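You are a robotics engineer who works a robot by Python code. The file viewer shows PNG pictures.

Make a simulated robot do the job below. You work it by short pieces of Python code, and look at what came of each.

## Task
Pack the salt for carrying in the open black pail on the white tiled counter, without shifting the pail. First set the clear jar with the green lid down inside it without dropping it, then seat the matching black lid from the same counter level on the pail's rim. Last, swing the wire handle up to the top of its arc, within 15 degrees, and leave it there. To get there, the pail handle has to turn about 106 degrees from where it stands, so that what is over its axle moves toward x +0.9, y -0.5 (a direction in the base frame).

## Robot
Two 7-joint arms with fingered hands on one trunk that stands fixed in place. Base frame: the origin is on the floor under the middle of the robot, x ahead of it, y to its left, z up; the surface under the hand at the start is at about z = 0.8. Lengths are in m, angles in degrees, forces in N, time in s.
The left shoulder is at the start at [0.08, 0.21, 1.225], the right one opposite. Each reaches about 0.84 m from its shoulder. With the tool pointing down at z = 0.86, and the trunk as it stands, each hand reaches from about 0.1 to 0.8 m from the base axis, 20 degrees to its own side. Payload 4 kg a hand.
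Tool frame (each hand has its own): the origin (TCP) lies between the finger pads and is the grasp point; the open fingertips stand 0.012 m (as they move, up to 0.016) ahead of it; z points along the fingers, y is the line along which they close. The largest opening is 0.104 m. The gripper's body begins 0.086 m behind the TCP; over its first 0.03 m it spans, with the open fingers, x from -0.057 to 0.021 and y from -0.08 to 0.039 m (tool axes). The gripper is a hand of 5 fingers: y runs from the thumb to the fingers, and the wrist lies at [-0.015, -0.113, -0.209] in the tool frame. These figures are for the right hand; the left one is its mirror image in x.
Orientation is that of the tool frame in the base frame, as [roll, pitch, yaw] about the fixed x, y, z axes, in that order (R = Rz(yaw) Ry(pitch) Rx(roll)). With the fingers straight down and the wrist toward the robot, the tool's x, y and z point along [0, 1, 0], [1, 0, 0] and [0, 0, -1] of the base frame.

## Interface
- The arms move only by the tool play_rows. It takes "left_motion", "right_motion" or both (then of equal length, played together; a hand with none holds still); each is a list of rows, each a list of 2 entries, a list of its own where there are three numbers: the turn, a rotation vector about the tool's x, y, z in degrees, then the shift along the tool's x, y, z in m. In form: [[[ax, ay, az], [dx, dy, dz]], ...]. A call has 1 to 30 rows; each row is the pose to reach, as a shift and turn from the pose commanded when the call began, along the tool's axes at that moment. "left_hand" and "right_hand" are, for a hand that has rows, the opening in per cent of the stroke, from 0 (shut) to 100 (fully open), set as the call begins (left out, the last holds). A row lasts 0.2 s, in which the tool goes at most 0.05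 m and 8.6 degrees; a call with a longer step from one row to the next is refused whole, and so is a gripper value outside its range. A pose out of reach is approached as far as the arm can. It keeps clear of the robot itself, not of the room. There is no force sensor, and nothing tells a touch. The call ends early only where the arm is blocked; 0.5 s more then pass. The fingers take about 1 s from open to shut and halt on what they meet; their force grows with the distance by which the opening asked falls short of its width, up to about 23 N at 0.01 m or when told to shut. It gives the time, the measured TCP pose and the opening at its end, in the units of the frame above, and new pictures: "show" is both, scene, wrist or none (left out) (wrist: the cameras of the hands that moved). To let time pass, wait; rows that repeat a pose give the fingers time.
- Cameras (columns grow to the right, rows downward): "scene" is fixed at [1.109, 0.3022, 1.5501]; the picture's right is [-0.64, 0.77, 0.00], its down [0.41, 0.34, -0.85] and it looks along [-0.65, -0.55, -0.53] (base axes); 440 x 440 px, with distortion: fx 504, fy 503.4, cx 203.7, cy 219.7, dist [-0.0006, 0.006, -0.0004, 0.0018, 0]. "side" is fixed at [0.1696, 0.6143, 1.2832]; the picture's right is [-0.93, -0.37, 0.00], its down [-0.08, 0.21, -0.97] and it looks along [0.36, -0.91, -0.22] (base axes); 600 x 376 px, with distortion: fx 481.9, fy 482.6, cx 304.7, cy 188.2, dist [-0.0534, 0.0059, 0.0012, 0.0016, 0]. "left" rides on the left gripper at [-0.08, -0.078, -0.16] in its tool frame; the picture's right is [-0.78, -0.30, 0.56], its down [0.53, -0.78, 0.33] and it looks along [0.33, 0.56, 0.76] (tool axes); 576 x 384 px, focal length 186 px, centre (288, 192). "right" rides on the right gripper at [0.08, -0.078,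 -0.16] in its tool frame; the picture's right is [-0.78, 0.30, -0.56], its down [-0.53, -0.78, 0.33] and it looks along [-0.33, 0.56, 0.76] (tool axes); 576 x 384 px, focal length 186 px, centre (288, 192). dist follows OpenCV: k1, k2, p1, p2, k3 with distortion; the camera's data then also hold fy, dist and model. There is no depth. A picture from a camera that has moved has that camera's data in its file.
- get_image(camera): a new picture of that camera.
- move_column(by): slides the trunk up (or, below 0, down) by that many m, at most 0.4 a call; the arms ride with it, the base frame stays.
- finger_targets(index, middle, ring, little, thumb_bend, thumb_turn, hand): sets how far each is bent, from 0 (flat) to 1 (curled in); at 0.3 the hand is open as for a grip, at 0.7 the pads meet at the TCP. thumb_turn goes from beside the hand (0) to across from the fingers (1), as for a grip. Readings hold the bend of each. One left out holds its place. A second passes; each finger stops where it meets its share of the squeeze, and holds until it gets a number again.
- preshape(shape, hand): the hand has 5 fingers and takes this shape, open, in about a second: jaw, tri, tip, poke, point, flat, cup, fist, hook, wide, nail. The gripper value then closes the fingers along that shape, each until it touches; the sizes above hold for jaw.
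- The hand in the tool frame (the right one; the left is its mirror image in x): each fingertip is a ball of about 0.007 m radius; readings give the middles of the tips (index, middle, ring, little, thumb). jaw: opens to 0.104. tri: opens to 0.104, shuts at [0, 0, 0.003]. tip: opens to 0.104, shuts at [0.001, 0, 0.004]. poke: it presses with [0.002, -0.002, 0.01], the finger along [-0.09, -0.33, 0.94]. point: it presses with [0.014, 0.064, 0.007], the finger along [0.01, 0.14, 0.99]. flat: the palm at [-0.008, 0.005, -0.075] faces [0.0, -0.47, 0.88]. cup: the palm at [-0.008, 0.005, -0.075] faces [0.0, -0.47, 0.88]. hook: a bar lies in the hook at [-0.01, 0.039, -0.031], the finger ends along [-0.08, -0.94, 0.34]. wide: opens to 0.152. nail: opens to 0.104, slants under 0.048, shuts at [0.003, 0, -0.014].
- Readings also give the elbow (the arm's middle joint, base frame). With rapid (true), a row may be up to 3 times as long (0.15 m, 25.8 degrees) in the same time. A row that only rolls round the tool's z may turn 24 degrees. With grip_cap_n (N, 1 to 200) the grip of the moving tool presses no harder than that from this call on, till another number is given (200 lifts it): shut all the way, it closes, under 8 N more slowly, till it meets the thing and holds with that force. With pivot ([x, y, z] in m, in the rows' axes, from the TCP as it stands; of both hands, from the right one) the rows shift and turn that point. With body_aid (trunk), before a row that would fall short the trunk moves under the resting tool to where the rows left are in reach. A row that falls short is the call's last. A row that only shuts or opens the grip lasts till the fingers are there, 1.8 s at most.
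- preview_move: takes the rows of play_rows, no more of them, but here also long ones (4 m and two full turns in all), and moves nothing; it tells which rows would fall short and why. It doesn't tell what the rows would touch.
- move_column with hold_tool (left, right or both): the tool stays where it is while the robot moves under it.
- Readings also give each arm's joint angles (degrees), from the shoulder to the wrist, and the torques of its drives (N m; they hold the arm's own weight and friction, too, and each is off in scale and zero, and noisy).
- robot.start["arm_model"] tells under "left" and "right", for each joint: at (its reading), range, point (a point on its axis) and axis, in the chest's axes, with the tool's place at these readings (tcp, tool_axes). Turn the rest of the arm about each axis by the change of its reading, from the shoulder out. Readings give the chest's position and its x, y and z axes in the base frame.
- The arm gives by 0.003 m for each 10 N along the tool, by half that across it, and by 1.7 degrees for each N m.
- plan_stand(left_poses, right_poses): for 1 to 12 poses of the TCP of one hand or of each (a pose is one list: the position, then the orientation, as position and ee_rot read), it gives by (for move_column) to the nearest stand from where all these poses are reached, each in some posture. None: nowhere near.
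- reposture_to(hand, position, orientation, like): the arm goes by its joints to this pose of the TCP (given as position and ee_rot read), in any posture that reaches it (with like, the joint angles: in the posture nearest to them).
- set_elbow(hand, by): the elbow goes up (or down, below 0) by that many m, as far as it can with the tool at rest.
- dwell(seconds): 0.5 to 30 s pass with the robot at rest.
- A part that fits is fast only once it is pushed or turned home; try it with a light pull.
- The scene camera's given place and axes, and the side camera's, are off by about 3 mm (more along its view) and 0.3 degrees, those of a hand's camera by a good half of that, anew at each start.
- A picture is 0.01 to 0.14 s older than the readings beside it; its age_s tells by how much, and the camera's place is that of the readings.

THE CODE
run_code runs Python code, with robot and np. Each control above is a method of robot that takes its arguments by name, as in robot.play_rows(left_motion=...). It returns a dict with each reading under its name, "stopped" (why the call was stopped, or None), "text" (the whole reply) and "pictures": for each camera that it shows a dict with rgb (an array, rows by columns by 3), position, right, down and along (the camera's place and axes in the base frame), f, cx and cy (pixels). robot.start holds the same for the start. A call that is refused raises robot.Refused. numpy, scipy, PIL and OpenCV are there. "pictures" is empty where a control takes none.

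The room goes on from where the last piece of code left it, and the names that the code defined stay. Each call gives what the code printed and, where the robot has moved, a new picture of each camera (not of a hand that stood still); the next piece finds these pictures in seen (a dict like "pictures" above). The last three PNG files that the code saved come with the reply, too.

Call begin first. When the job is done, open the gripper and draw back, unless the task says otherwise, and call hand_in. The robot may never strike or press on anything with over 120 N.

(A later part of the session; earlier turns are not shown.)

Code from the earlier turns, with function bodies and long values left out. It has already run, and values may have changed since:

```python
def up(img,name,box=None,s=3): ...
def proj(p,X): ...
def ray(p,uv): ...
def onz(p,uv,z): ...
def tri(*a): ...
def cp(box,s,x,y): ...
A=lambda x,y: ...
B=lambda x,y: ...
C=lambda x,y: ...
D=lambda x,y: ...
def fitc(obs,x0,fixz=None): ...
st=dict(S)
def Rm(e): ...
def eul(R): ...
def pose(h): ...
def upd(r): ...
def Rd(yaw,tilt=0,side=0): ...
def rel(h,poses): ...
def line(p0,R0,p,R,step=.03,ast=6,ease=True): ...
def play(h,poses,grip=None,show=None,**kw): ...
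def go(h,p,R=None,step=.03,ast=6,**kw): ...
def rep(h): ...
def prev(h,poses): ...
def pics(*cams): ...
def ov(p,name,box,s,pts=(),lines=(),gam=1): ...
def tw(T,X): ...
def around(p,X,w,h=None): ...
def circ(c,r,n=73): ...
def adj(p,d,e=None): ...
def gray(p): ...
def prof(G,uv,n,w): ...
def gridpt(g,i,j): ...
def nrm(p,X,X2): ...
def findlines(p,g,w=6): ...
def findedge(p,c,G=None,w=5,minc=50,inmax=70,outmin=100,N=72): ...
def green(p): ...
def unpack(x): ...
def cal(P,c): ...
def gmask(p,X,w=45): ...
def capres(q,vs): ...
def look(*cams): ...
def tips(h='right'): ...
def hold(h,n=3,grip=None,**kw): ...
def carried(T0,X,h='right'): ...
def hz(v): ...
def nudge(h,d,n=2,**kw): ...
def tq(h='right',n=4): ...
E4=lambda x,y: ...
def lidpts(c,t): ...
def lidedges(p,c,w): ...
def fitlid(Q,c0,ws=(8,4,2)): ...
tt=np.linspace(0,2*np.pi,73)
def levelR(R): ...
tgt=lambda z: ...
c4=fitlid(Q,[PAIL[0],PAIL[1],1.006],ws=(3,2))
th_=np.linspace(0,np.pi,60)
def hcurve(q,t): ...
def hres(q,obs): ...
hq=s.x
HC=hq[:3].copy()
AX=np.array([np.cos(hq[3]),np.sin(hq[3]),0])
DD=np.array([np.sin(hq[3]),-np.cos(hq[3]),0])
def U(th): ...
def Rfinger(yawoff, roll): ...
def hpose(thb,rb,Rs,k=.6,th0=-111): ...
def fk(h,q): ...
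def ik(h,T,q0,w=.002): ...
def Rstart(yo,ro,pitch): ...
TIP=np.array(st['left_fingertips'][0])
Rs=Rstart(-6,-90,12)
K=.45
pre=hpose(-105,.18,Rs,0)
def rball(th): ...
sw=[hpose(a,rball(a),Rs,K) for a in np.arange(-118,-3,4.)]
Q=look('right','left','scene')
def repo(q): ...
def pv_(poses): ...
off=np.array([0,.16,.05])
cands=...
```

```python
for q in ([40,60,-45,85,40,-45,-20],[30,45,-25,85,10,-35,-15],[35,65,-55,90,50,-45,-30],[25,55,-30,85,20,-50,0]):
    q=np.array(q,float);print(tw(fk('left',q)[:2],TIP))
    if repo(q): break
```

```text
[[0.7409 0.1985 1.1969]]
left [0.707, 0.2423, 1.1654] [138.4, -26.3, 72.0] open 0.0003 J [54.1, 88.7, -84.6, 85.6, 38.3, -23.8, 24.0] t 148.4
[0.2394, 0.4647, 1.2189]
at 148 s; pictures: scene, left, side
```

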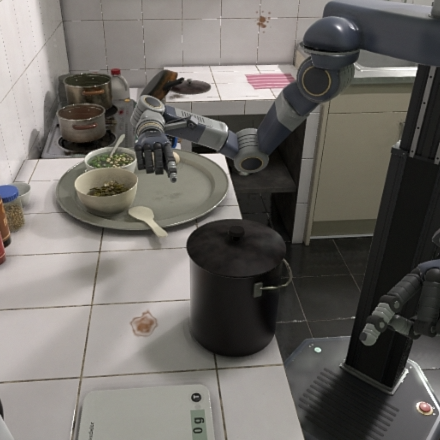

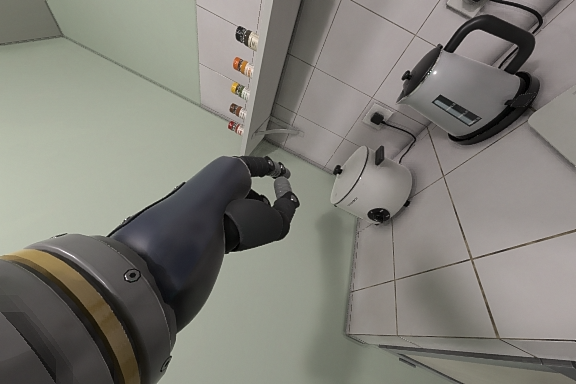

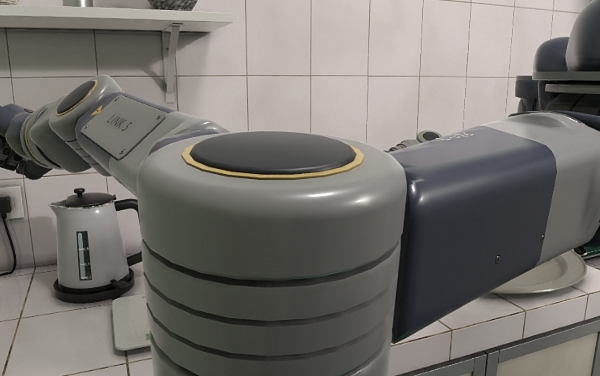

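```python
def polar(X):
    v=X-HC;return np.round([np.degrees(np.arctan2(v@DD,v[2])),np.hypot(v@DD,v[2]),v@AX],4)
T=hpose(-15,.18,Rs,K)
print(pv_([T]+[hpose(a,.17,Rs,K) for a in (-35,-55,-75,-95,-110)]))
go('left',T[0],T[1],step=.025,ast=5);print(polar(tips('left')[0]))
a0=-15
for a1 in (-45,-75,-108):
    play('left',[hpose(a,.17,Rs,K) for a in np.linspace(a0,a1,8)[1:]]);a0=a1;rep('left');print(a1,polar(tips('left')[0]),st['left_elbow'])
```

```text
every row is in reach
left [0.4771, -0.0711, 1.158] [-178.0, -35.5, -26.5] open 0.0003 J [17.2, 81.6, -56.3, 92.6, 86.8, -75.8, -56.9] t 153.9
[-15.338    0.1783   0.0026]
left [0.4083, -0.041, 1.1085] [-178.2, -48.6, -26.2] open 0.0003 J [33.4, 66.1, -65.4, 121.9, 70.1, -65.8, -53.1] t 156.5
-45 [-44.756    0.1697  -0.0012] [0.2951, 0.3735, 1.0989]
left [0.368, -0.0182, 1.0328] [-177.0, -62.7, -27.7] open 0.0003 J [65.8, 42.5, -102.1, 134.4, 47.5, -46.6, -74.8] t 158.3
-75 [-75.3487   0.1686   0.0015] [0.146, 0.406, 1.0082]
left [0.3671, -0.0183, 0.938] [-177.7, -76.9, -26.6] open 0.0003 J [82.8, 45.8, -139.1, 118.2, 34.9, -2.1, -89.1] t 160.8
-108 [-108.1672    0.1682    0.0009] [0.0936, 0.4351, 1.0241]
at 161 s; pictures: scene, left, side
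```

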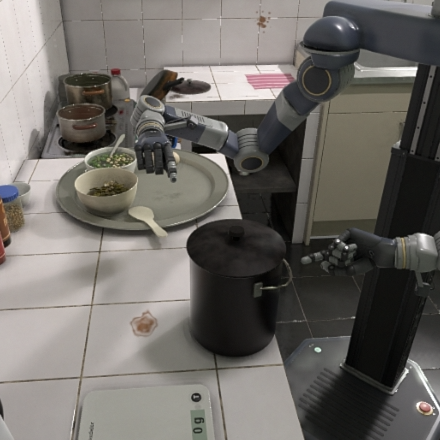

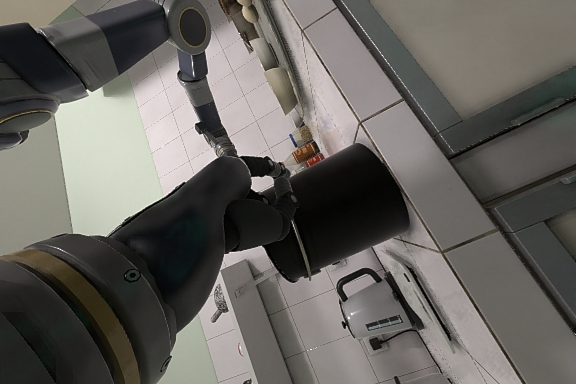

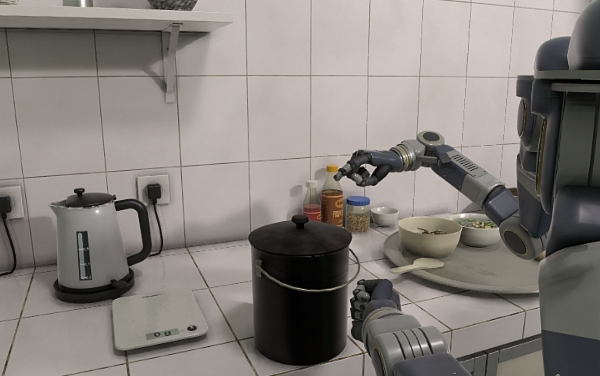

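```python
T=hpose(-113,.135,Rs,K);go('left',T[0],T[1],step=.01);print(polar(tips('left')[0]))
T=hpose(-116,.118,Rs,K);go('left',T[0],T[1],step=.005);print(polar(tips('left')[0]))
def view(th=None):
    global Q
    Q=look('right','scene','left')
    h=hq.copy()
    if th is not None:h[4]=np.radians(th)
    HL=[(hcurve(h,th_),'red')];LL=[(lidpts(c4,tt),'yellow')]
    ov(Q['right'],'a.png',(60,50,280,240),5.5,pts=[(tips('left')[:1],'cyan')],lines=HL+LL,gam=.7)
    ov(Q['scene'],'b.png',(175,170,345,320),7,pts=[(tips('left')[:1],'cyan')],lines=HL+LL,gam=.7)
view()
```

```text
left [0.3993, -0.0342, 0.9385] [179.7, -78.6, -24.0] open 0.0003 J [73.5, 43.4, -130.7, 112.9, 35.8, -1.6, -87.3] t 162.3
[-112.6079    0.1337    0.0008]
left [0.4163, -0.0427, 0.9378] [-177.2, -78.7, -27.0] open 0.0003 J [68.4, 42.4, -125.6, 110.3, 36.2, -2.8, -86.4] t 163.8
[-116.8238    0.117     0.001 ]
at 164 s; pictures: scene, left, side, a.png, b.png
```

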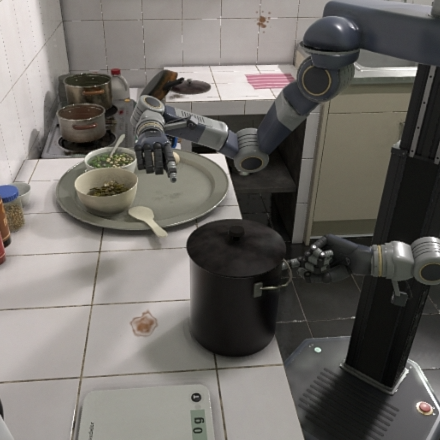

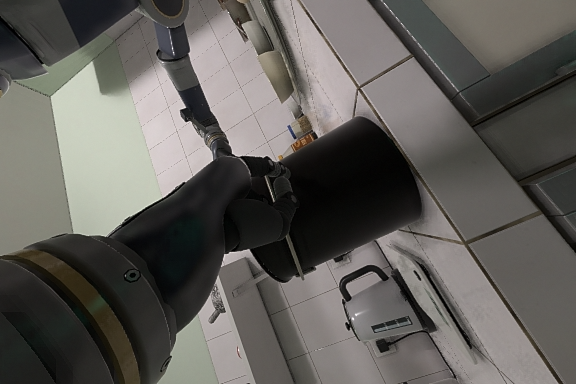

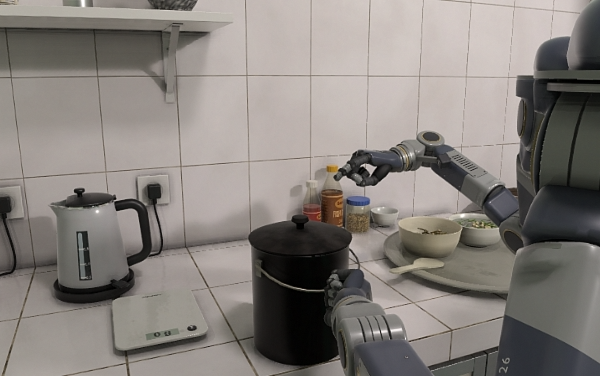

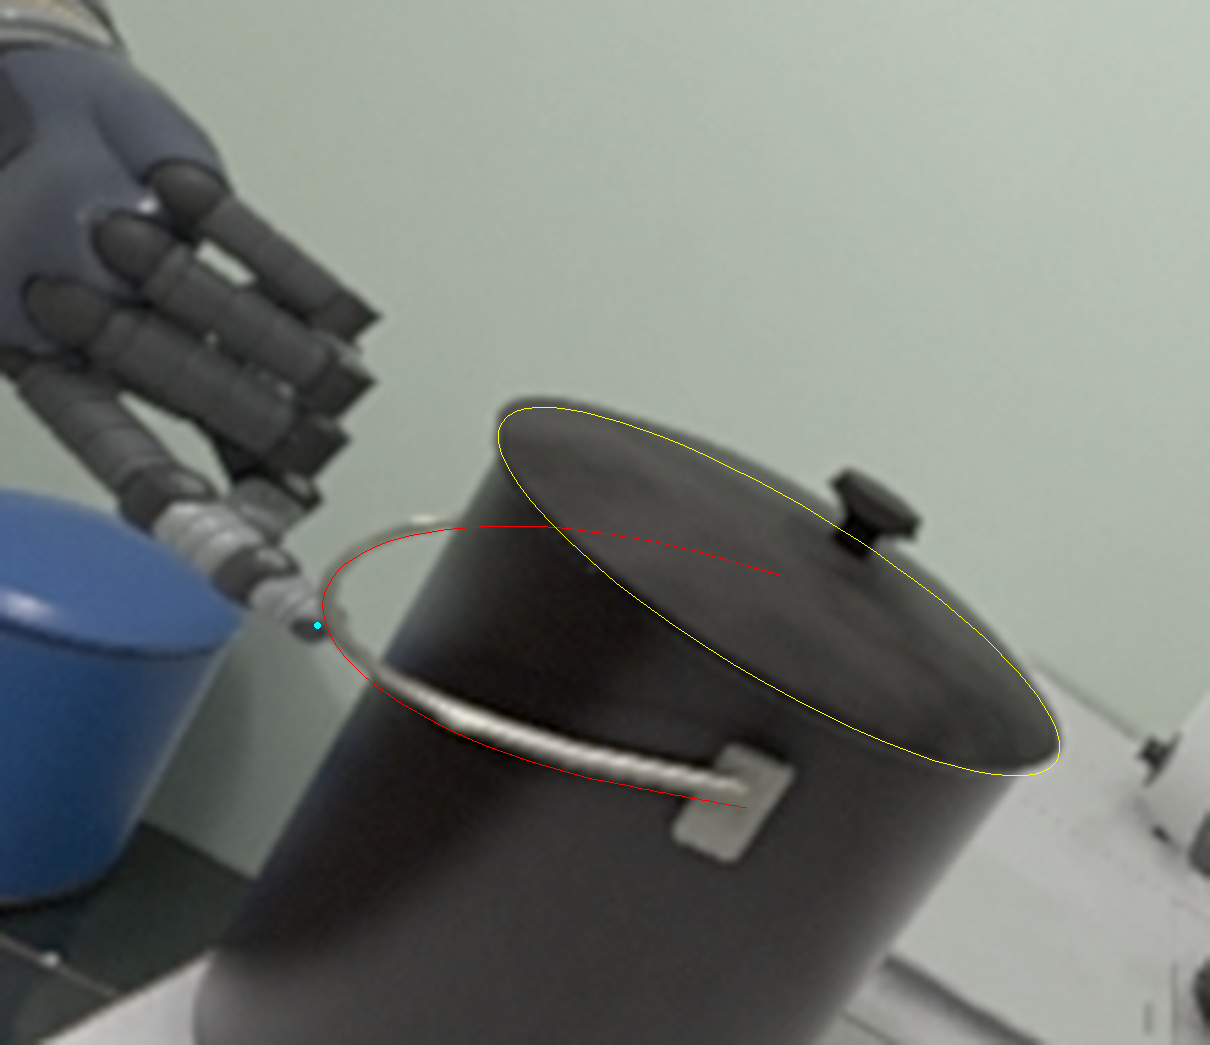

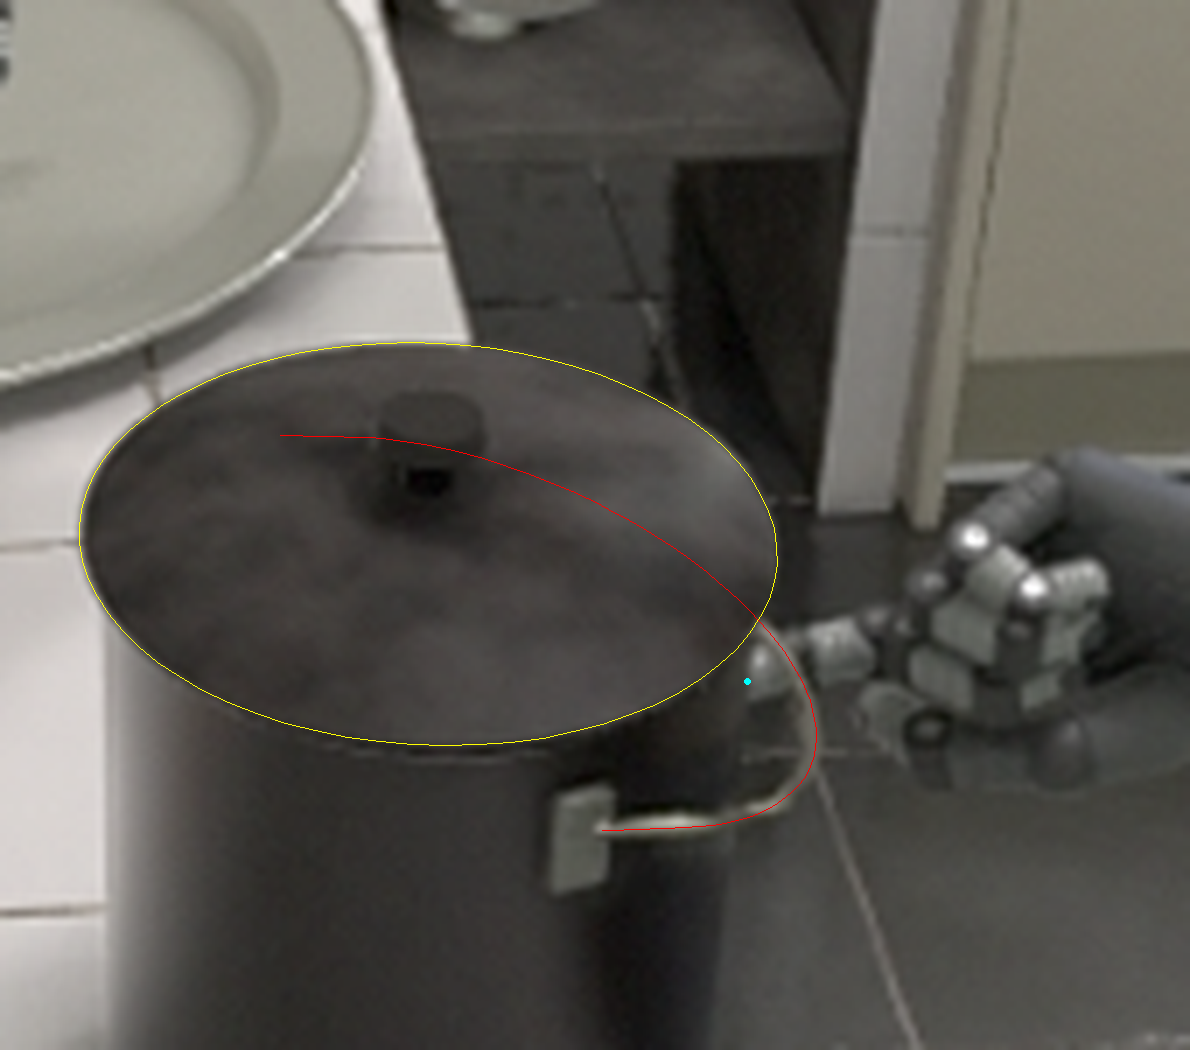

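```python
def arc(a0,a1,d=2.5):
    n=int(np.ceil(abs(a1-a0)/d));r=play('left',[hpose(a,rball(a),Rs,K) for a in np.linspace(a0,a1,n+1)[1:]]);rep('left');print(polar(tips('left')[0]),st['left_bend'][0],st['left_fingertips'][0],st['left_joint torques'])
arc(-116,-94,2)
view(-89)
```

```text
left [0.414, -0.0429, 0.9833] [-177.9, -71.1, -26.6] open 0.0003 J [63.5, 43.8, -112.4, 119.4, 42.0, -22.5, -81.0] t 166.5
[-93.6502   0.1088  -0.0003] 0.28 [-0.0141, 0.0629, -0.0001] [0.63, 3.32, 2.87, 5.51, 0.07, 1.49, 0.19]
at 166 s; pictures: scene, left, side, a.png, b.png
```

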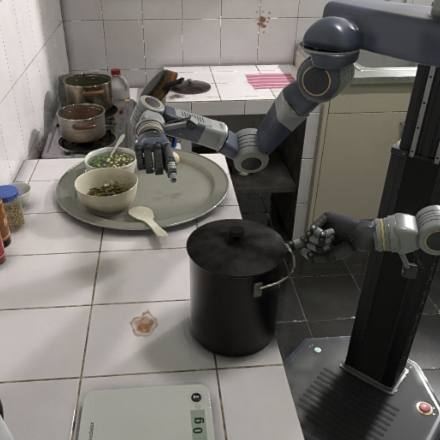

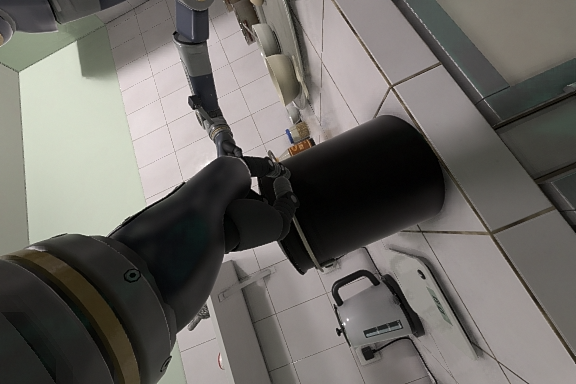

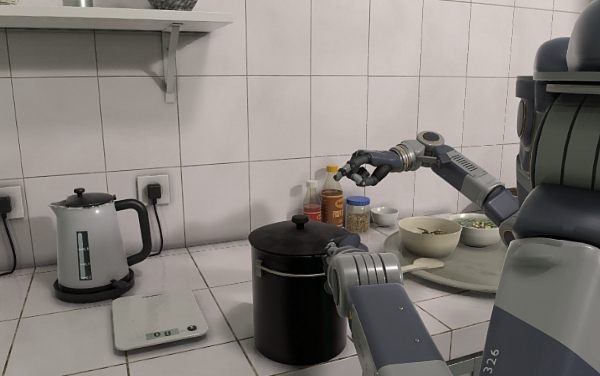

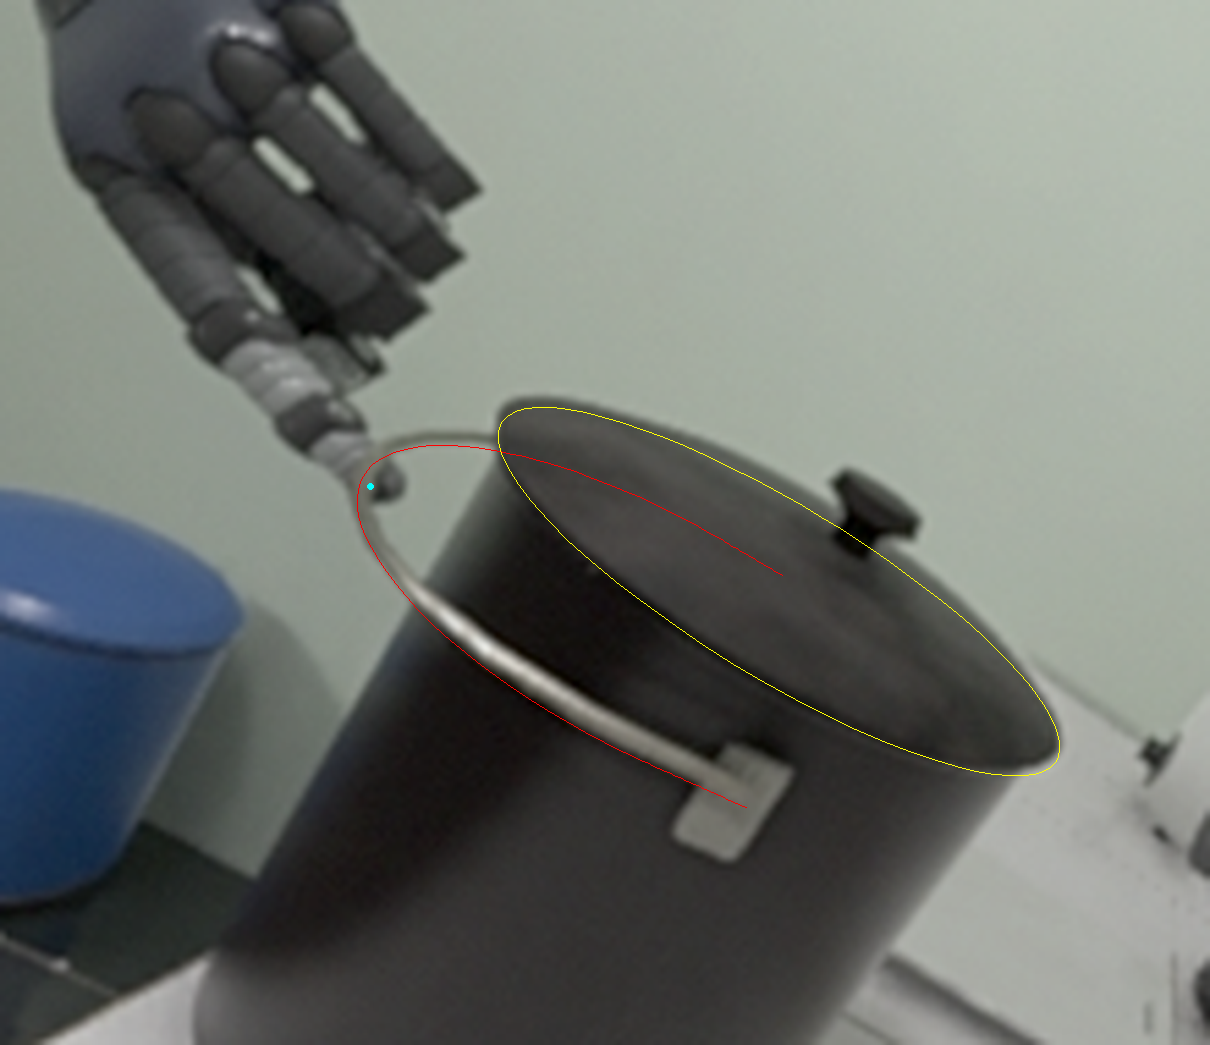

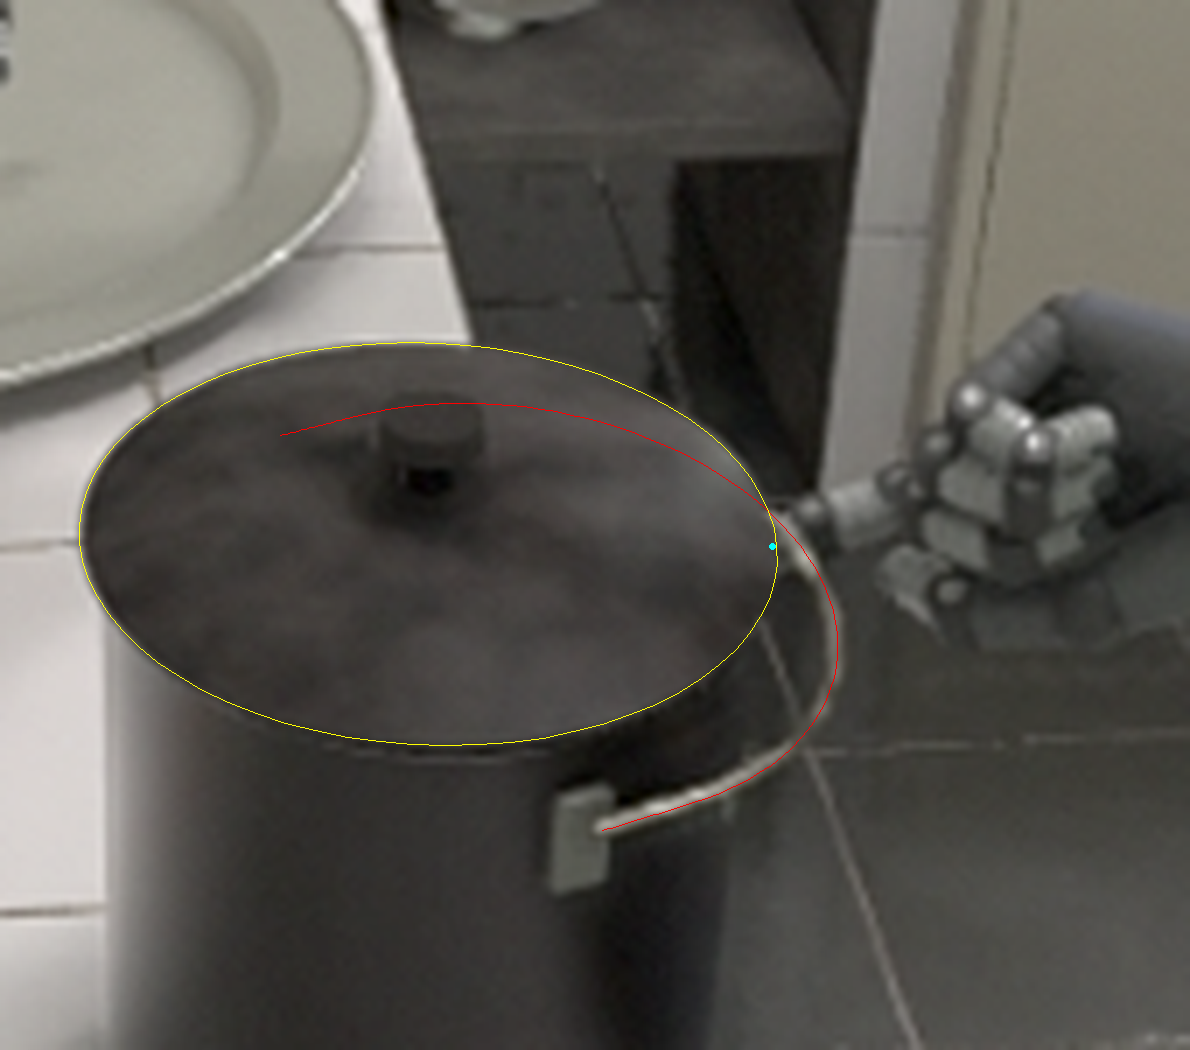

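```python
arc(-94,-77,1.7)
view(-72)
```

```text
left [0.4191, -0.0444, 1.014] [-177.1, -63.2, -27.3] open 0.0962 J [52.3, 46.4, -95.8, 122.3, 47.6, -39.7, -72.6] t 168.9
[-77.2242   0.1079   0.0007] 0.29 [-0.0141, 0.0629, -0.0001] [0.65, 3.72, 3.11, 4.13, -0.17, 1.45, 0.16]
at 169 s; pictures: scene, left, side, a.png, b.png
```

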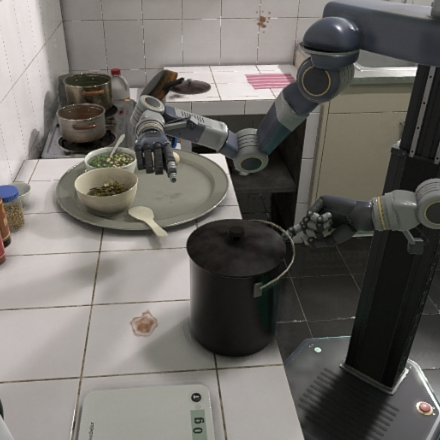

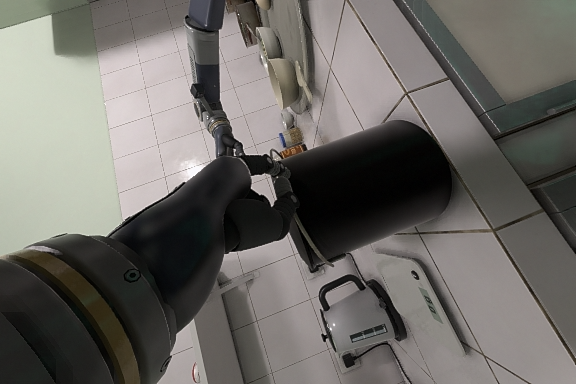

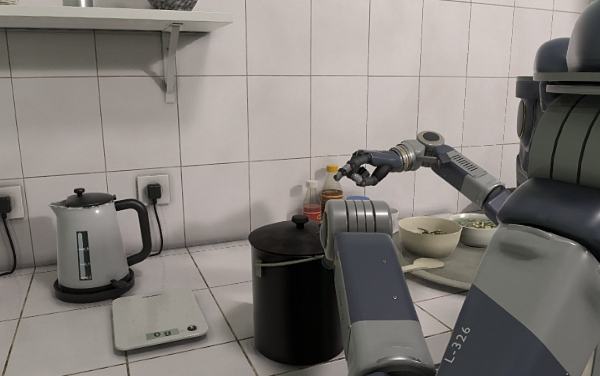

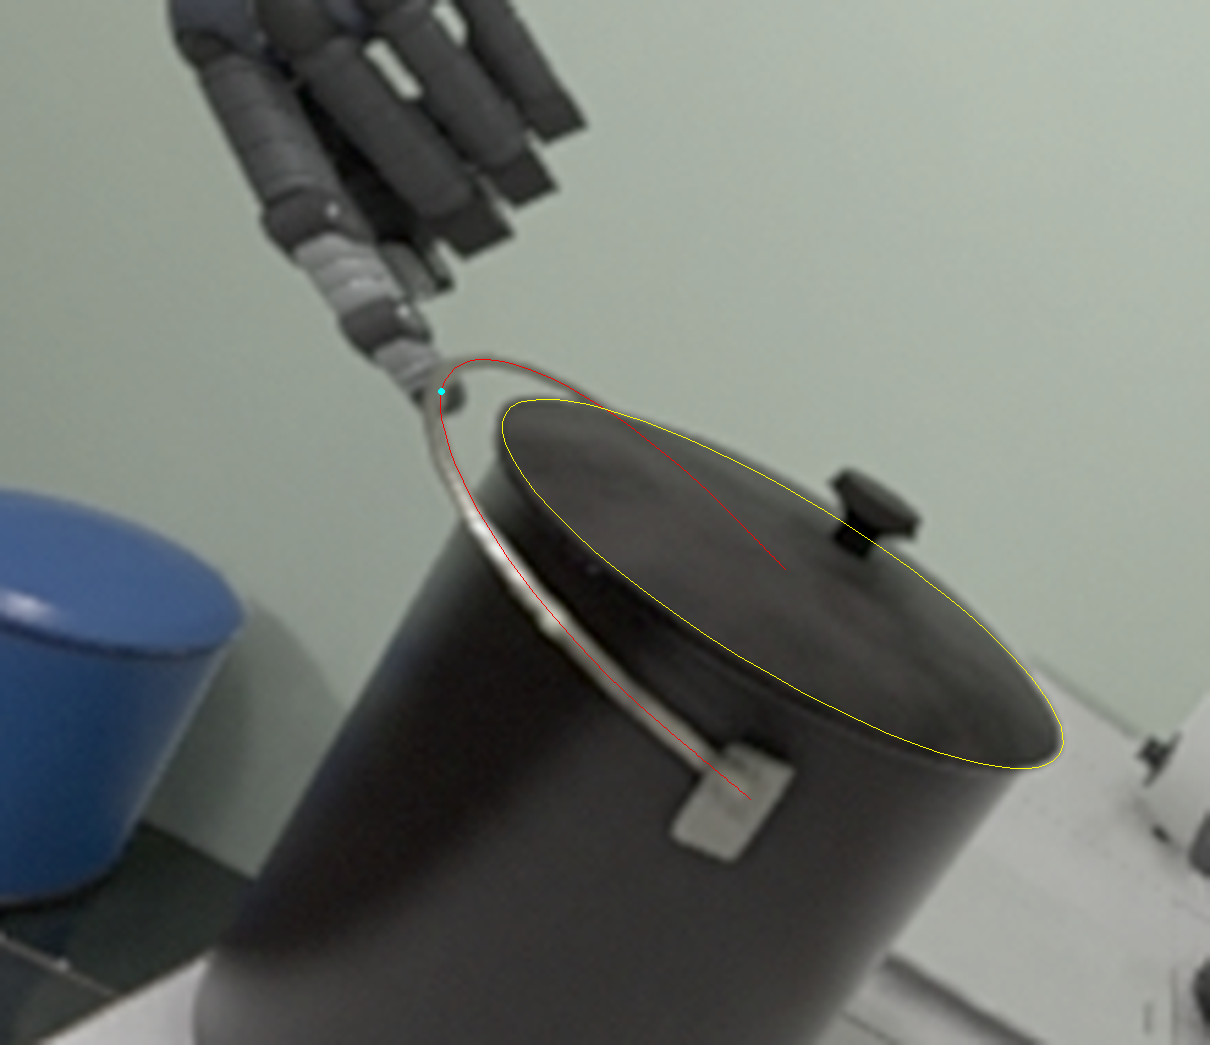

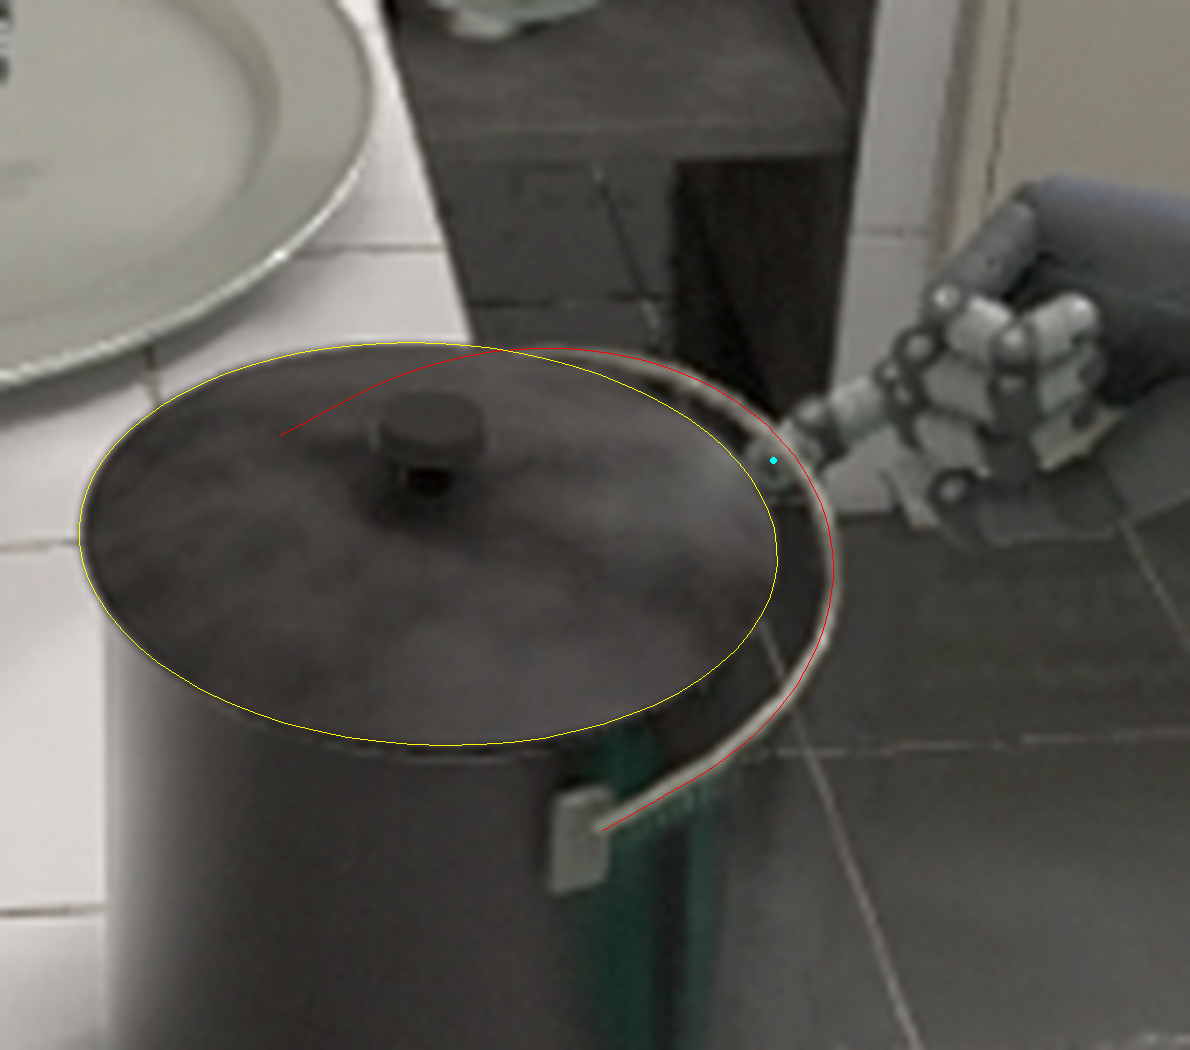

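```python
arc(-77,-40,2)
view(-35)
```

```text
left [0.4554, -0.0609, 1.0692] [-178.4, -46.4, -26.1] open 0.0001 J [30.3, 66.3, -71.7, 109.9, 70.9, -58.1, -59.8] t 173.6
[-40.1719   0.1069   0.002 ] 0.29 [-0.0141, 0.0629, -0.0001] [0.94, 7.85, 4.51, 1.59, -0.06, 1.29, 0.07]
at 174 s; pictures: scene, left, side, a.png, b.png
```

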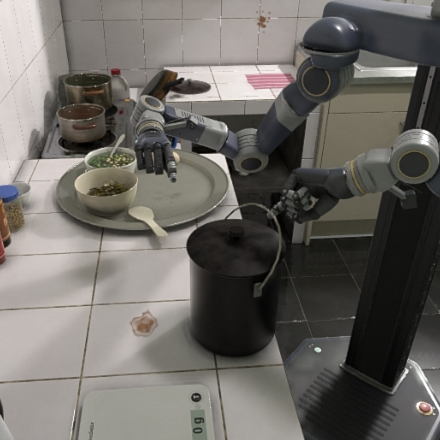

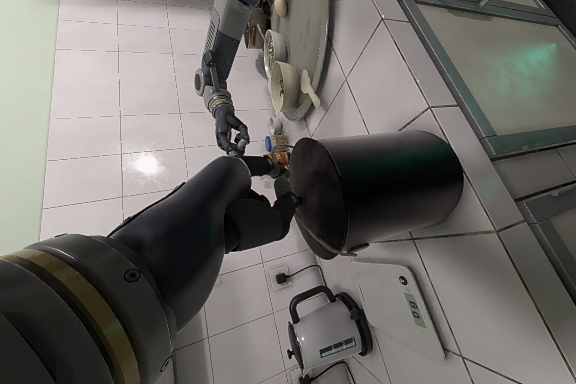

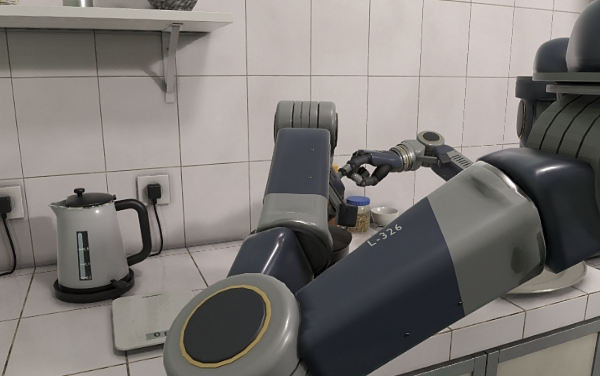

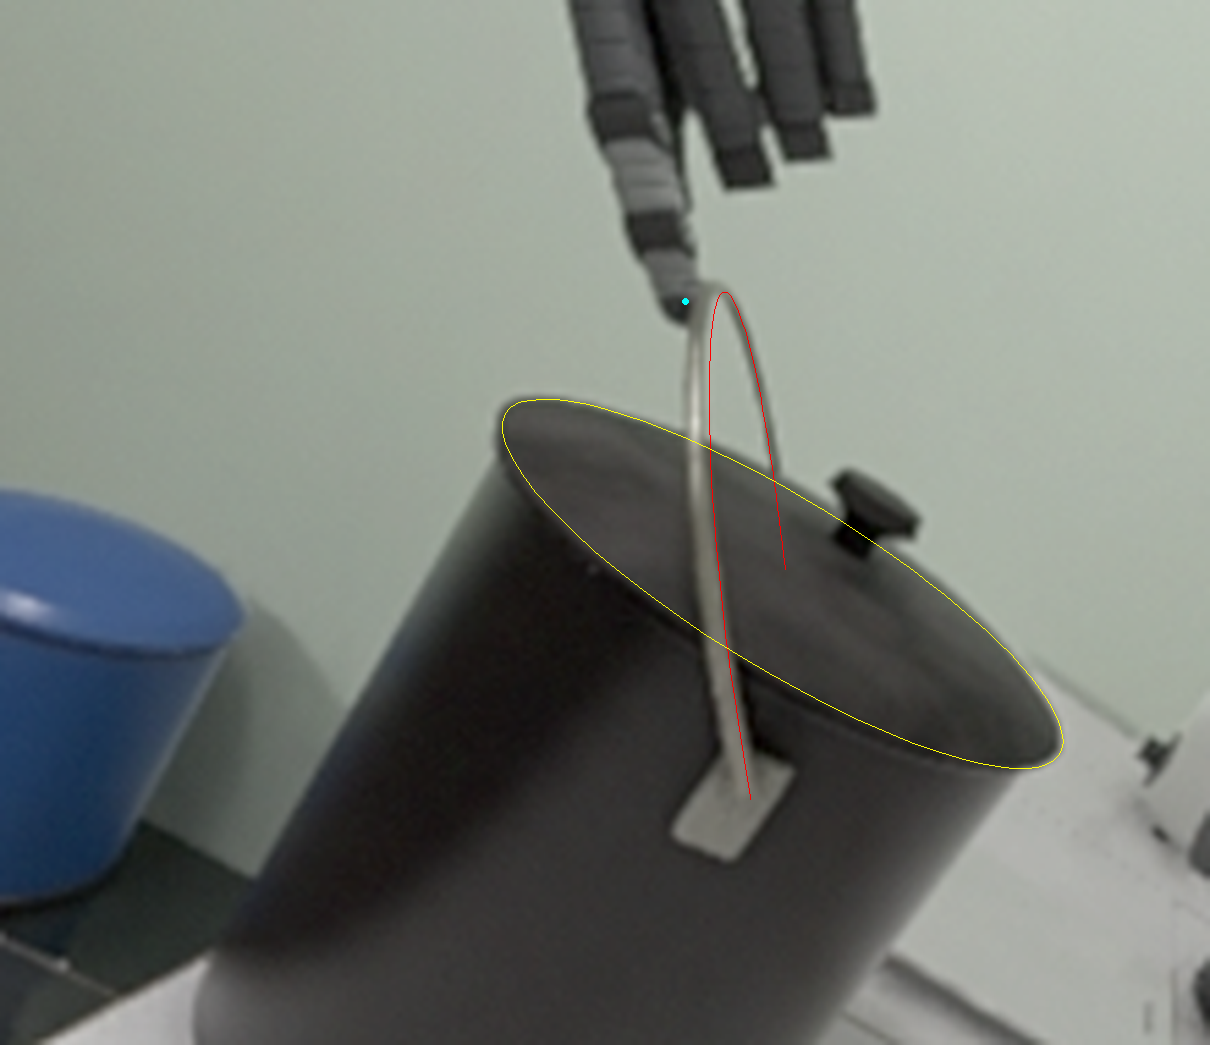

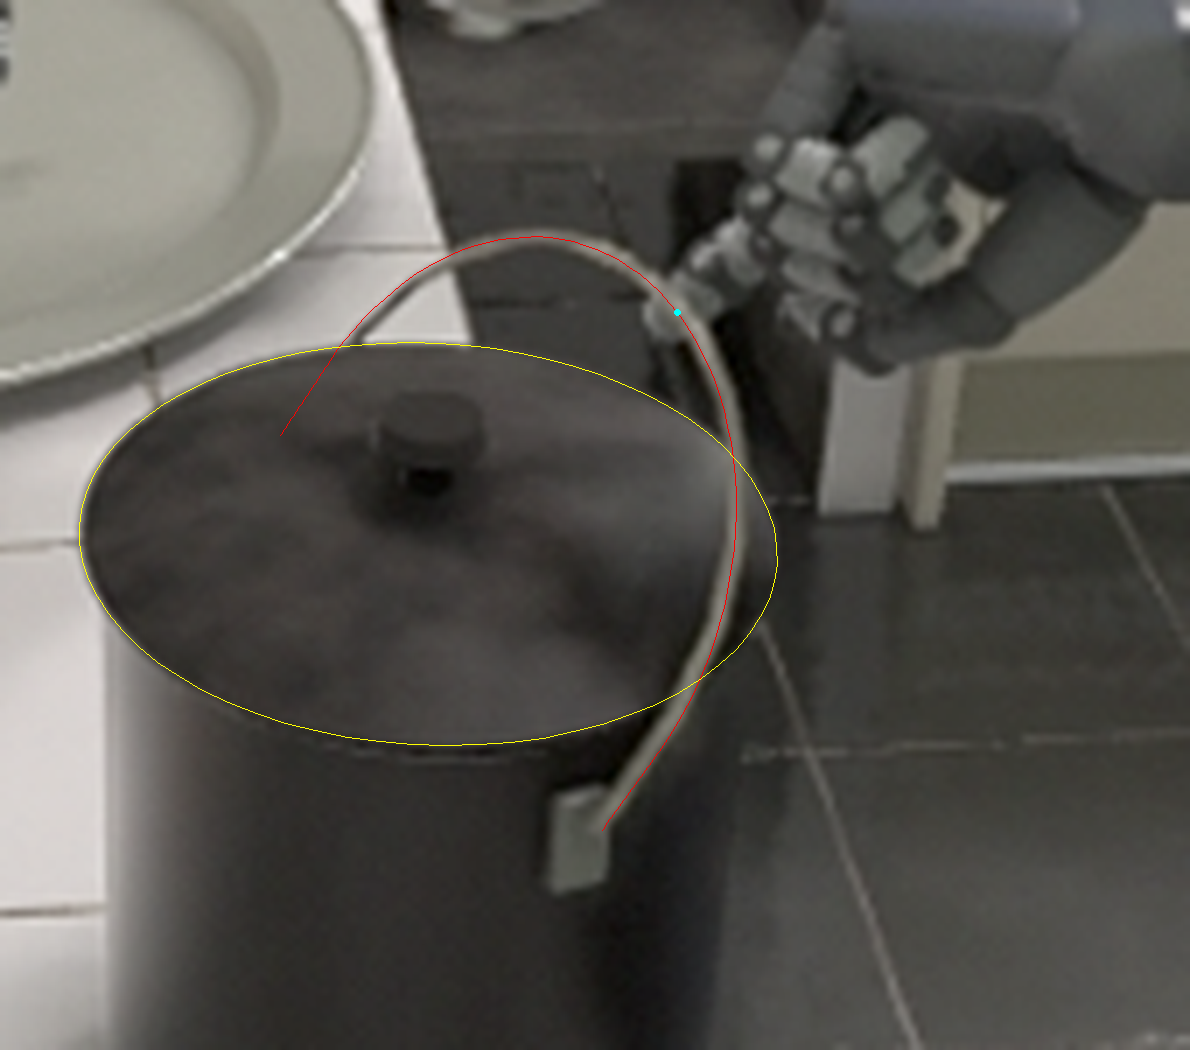

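```python
arc(-40,-14,2)
arc(-14,-4.4,1)
view(0)
```

```text
left [0.4959, -0.0828, 1.0871] [-177.9, -35.3, -26.7] open 0.0001 J [18.5, 76.0, -65.2, 90.9, 83.7, -66.9, -61.9] t 176.6
[-14.8345   0.1041   0.0004] 0.29 [-0.0154, 0.063, -0.0006] [-0.15, 11.18, 5.17, 0.83, 0.16, 1.16, 0.06]
left [0.5135, -0.0917, 1.0905] [-177.9, -30.4, -26.4] open 0.0001 J [13.7, 79.0, -63.7, 81.4, 87.8, -70.8, -63.7] t 178.9
[-3.3672  0.1057 -0.0002] 0.29 [-0.0141, 0.0634, -0.0004] [0.28, 11.56, 5.52, 0.94, 0.26, 1.0, 0.13]
at 179 s; pictures: scene, left, side, a.png, b.png
```

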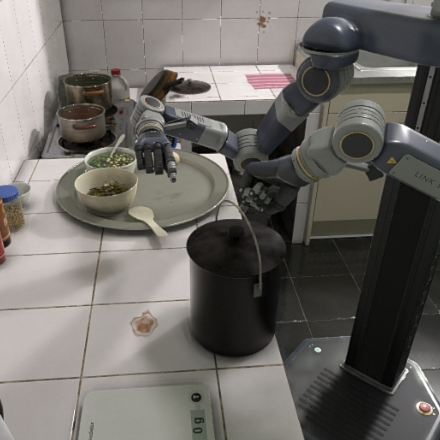

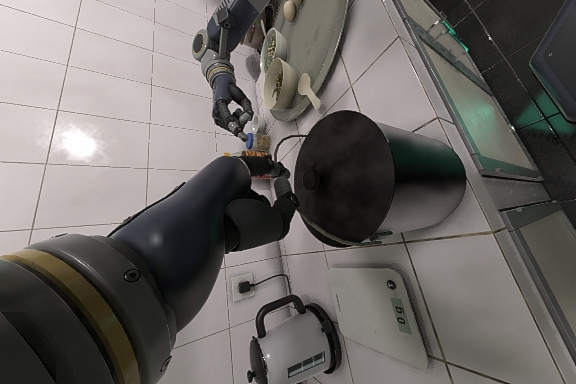

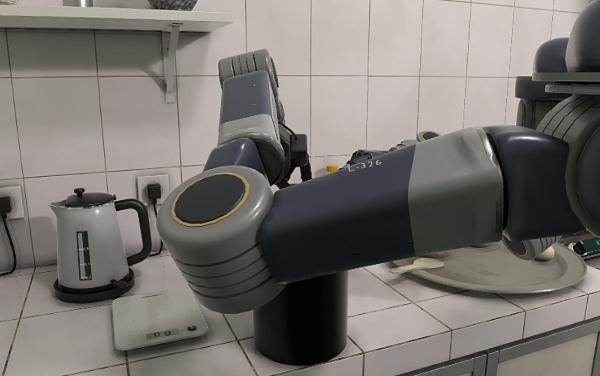

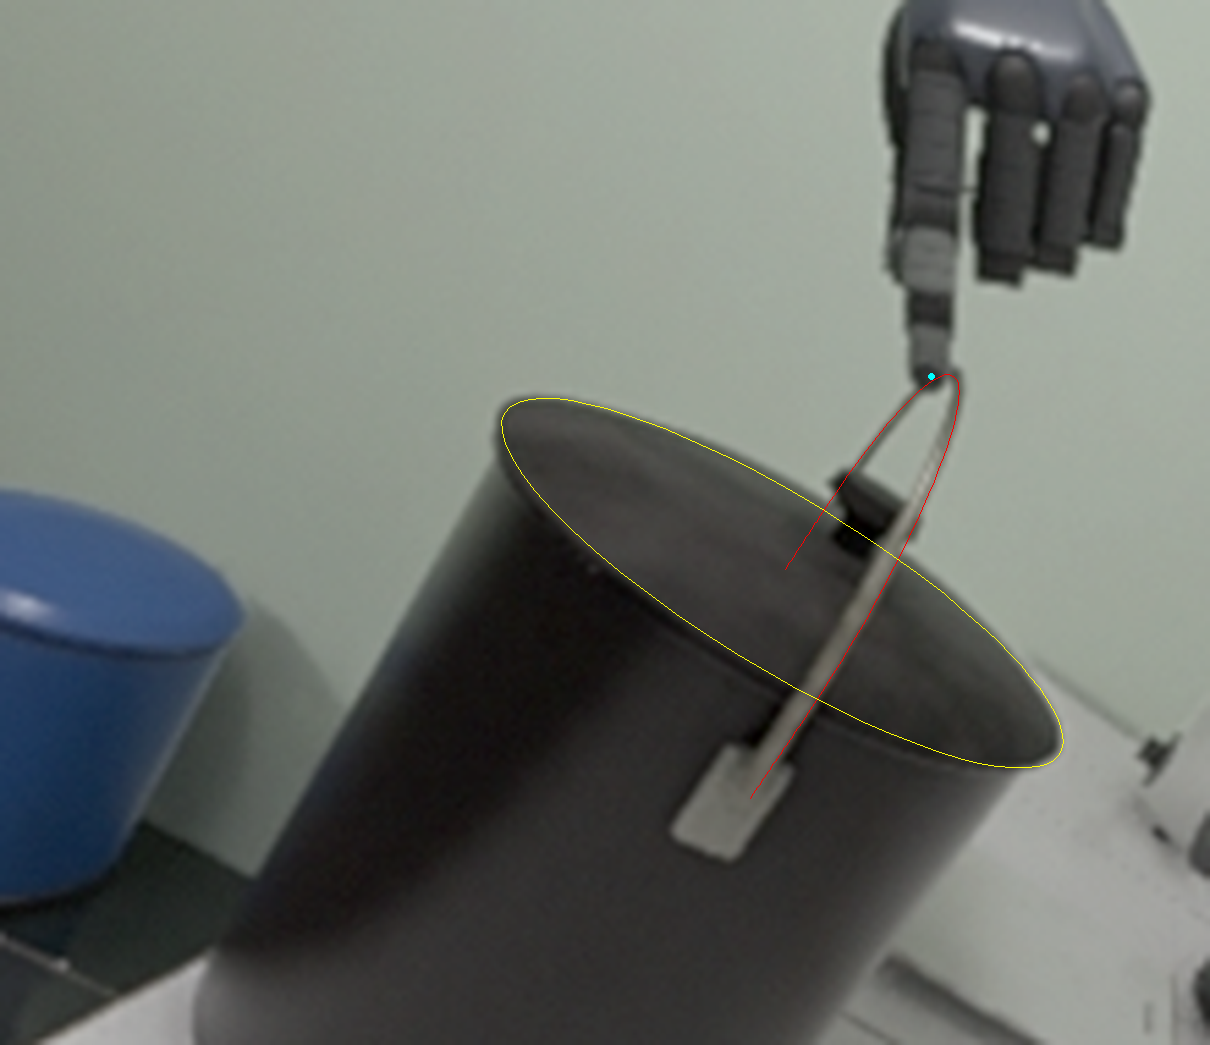

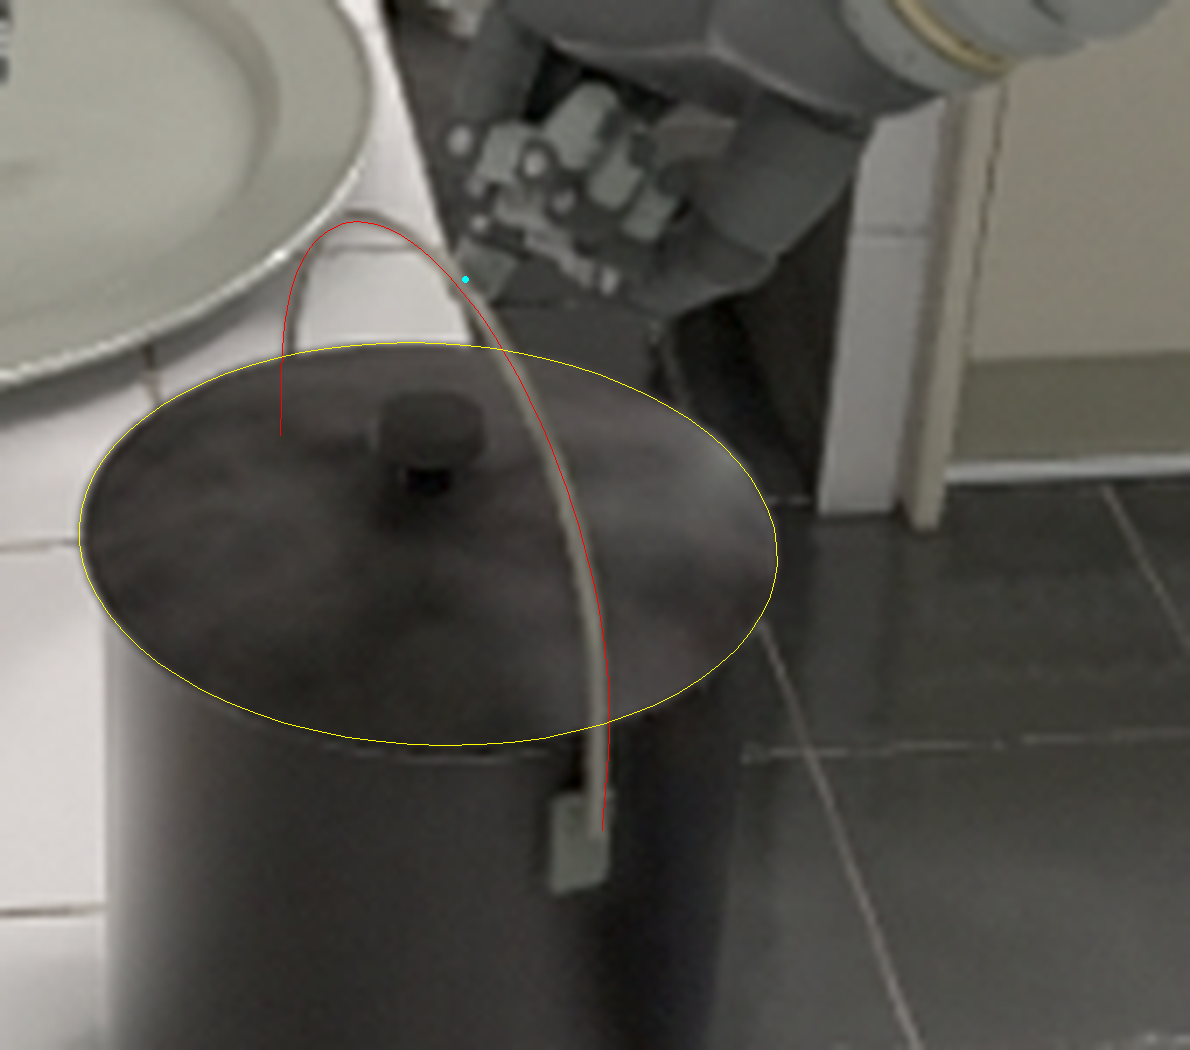

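```python
nudge('left',-.012*DD+[0,0,.002],n=4)
go('left',pose('left')[0]-.03*DD+[0,0,.06],step=.012)
upd(robot.dwell(seconds=4));print(polar(tips('left')[0]))
view(0)
```

```text
left [0.4765, -0.0701, 1.1545] [-177.9, -30.4, -26.3] open 0.0001 J [16.7, 85.1, -58.6, 88.6, 91.9, -76.8, -55.9] t 182.1
[-16.0578   0.1761   0.0026]
at 186 s; pictures: scene, left, side, a.png, b.png
```

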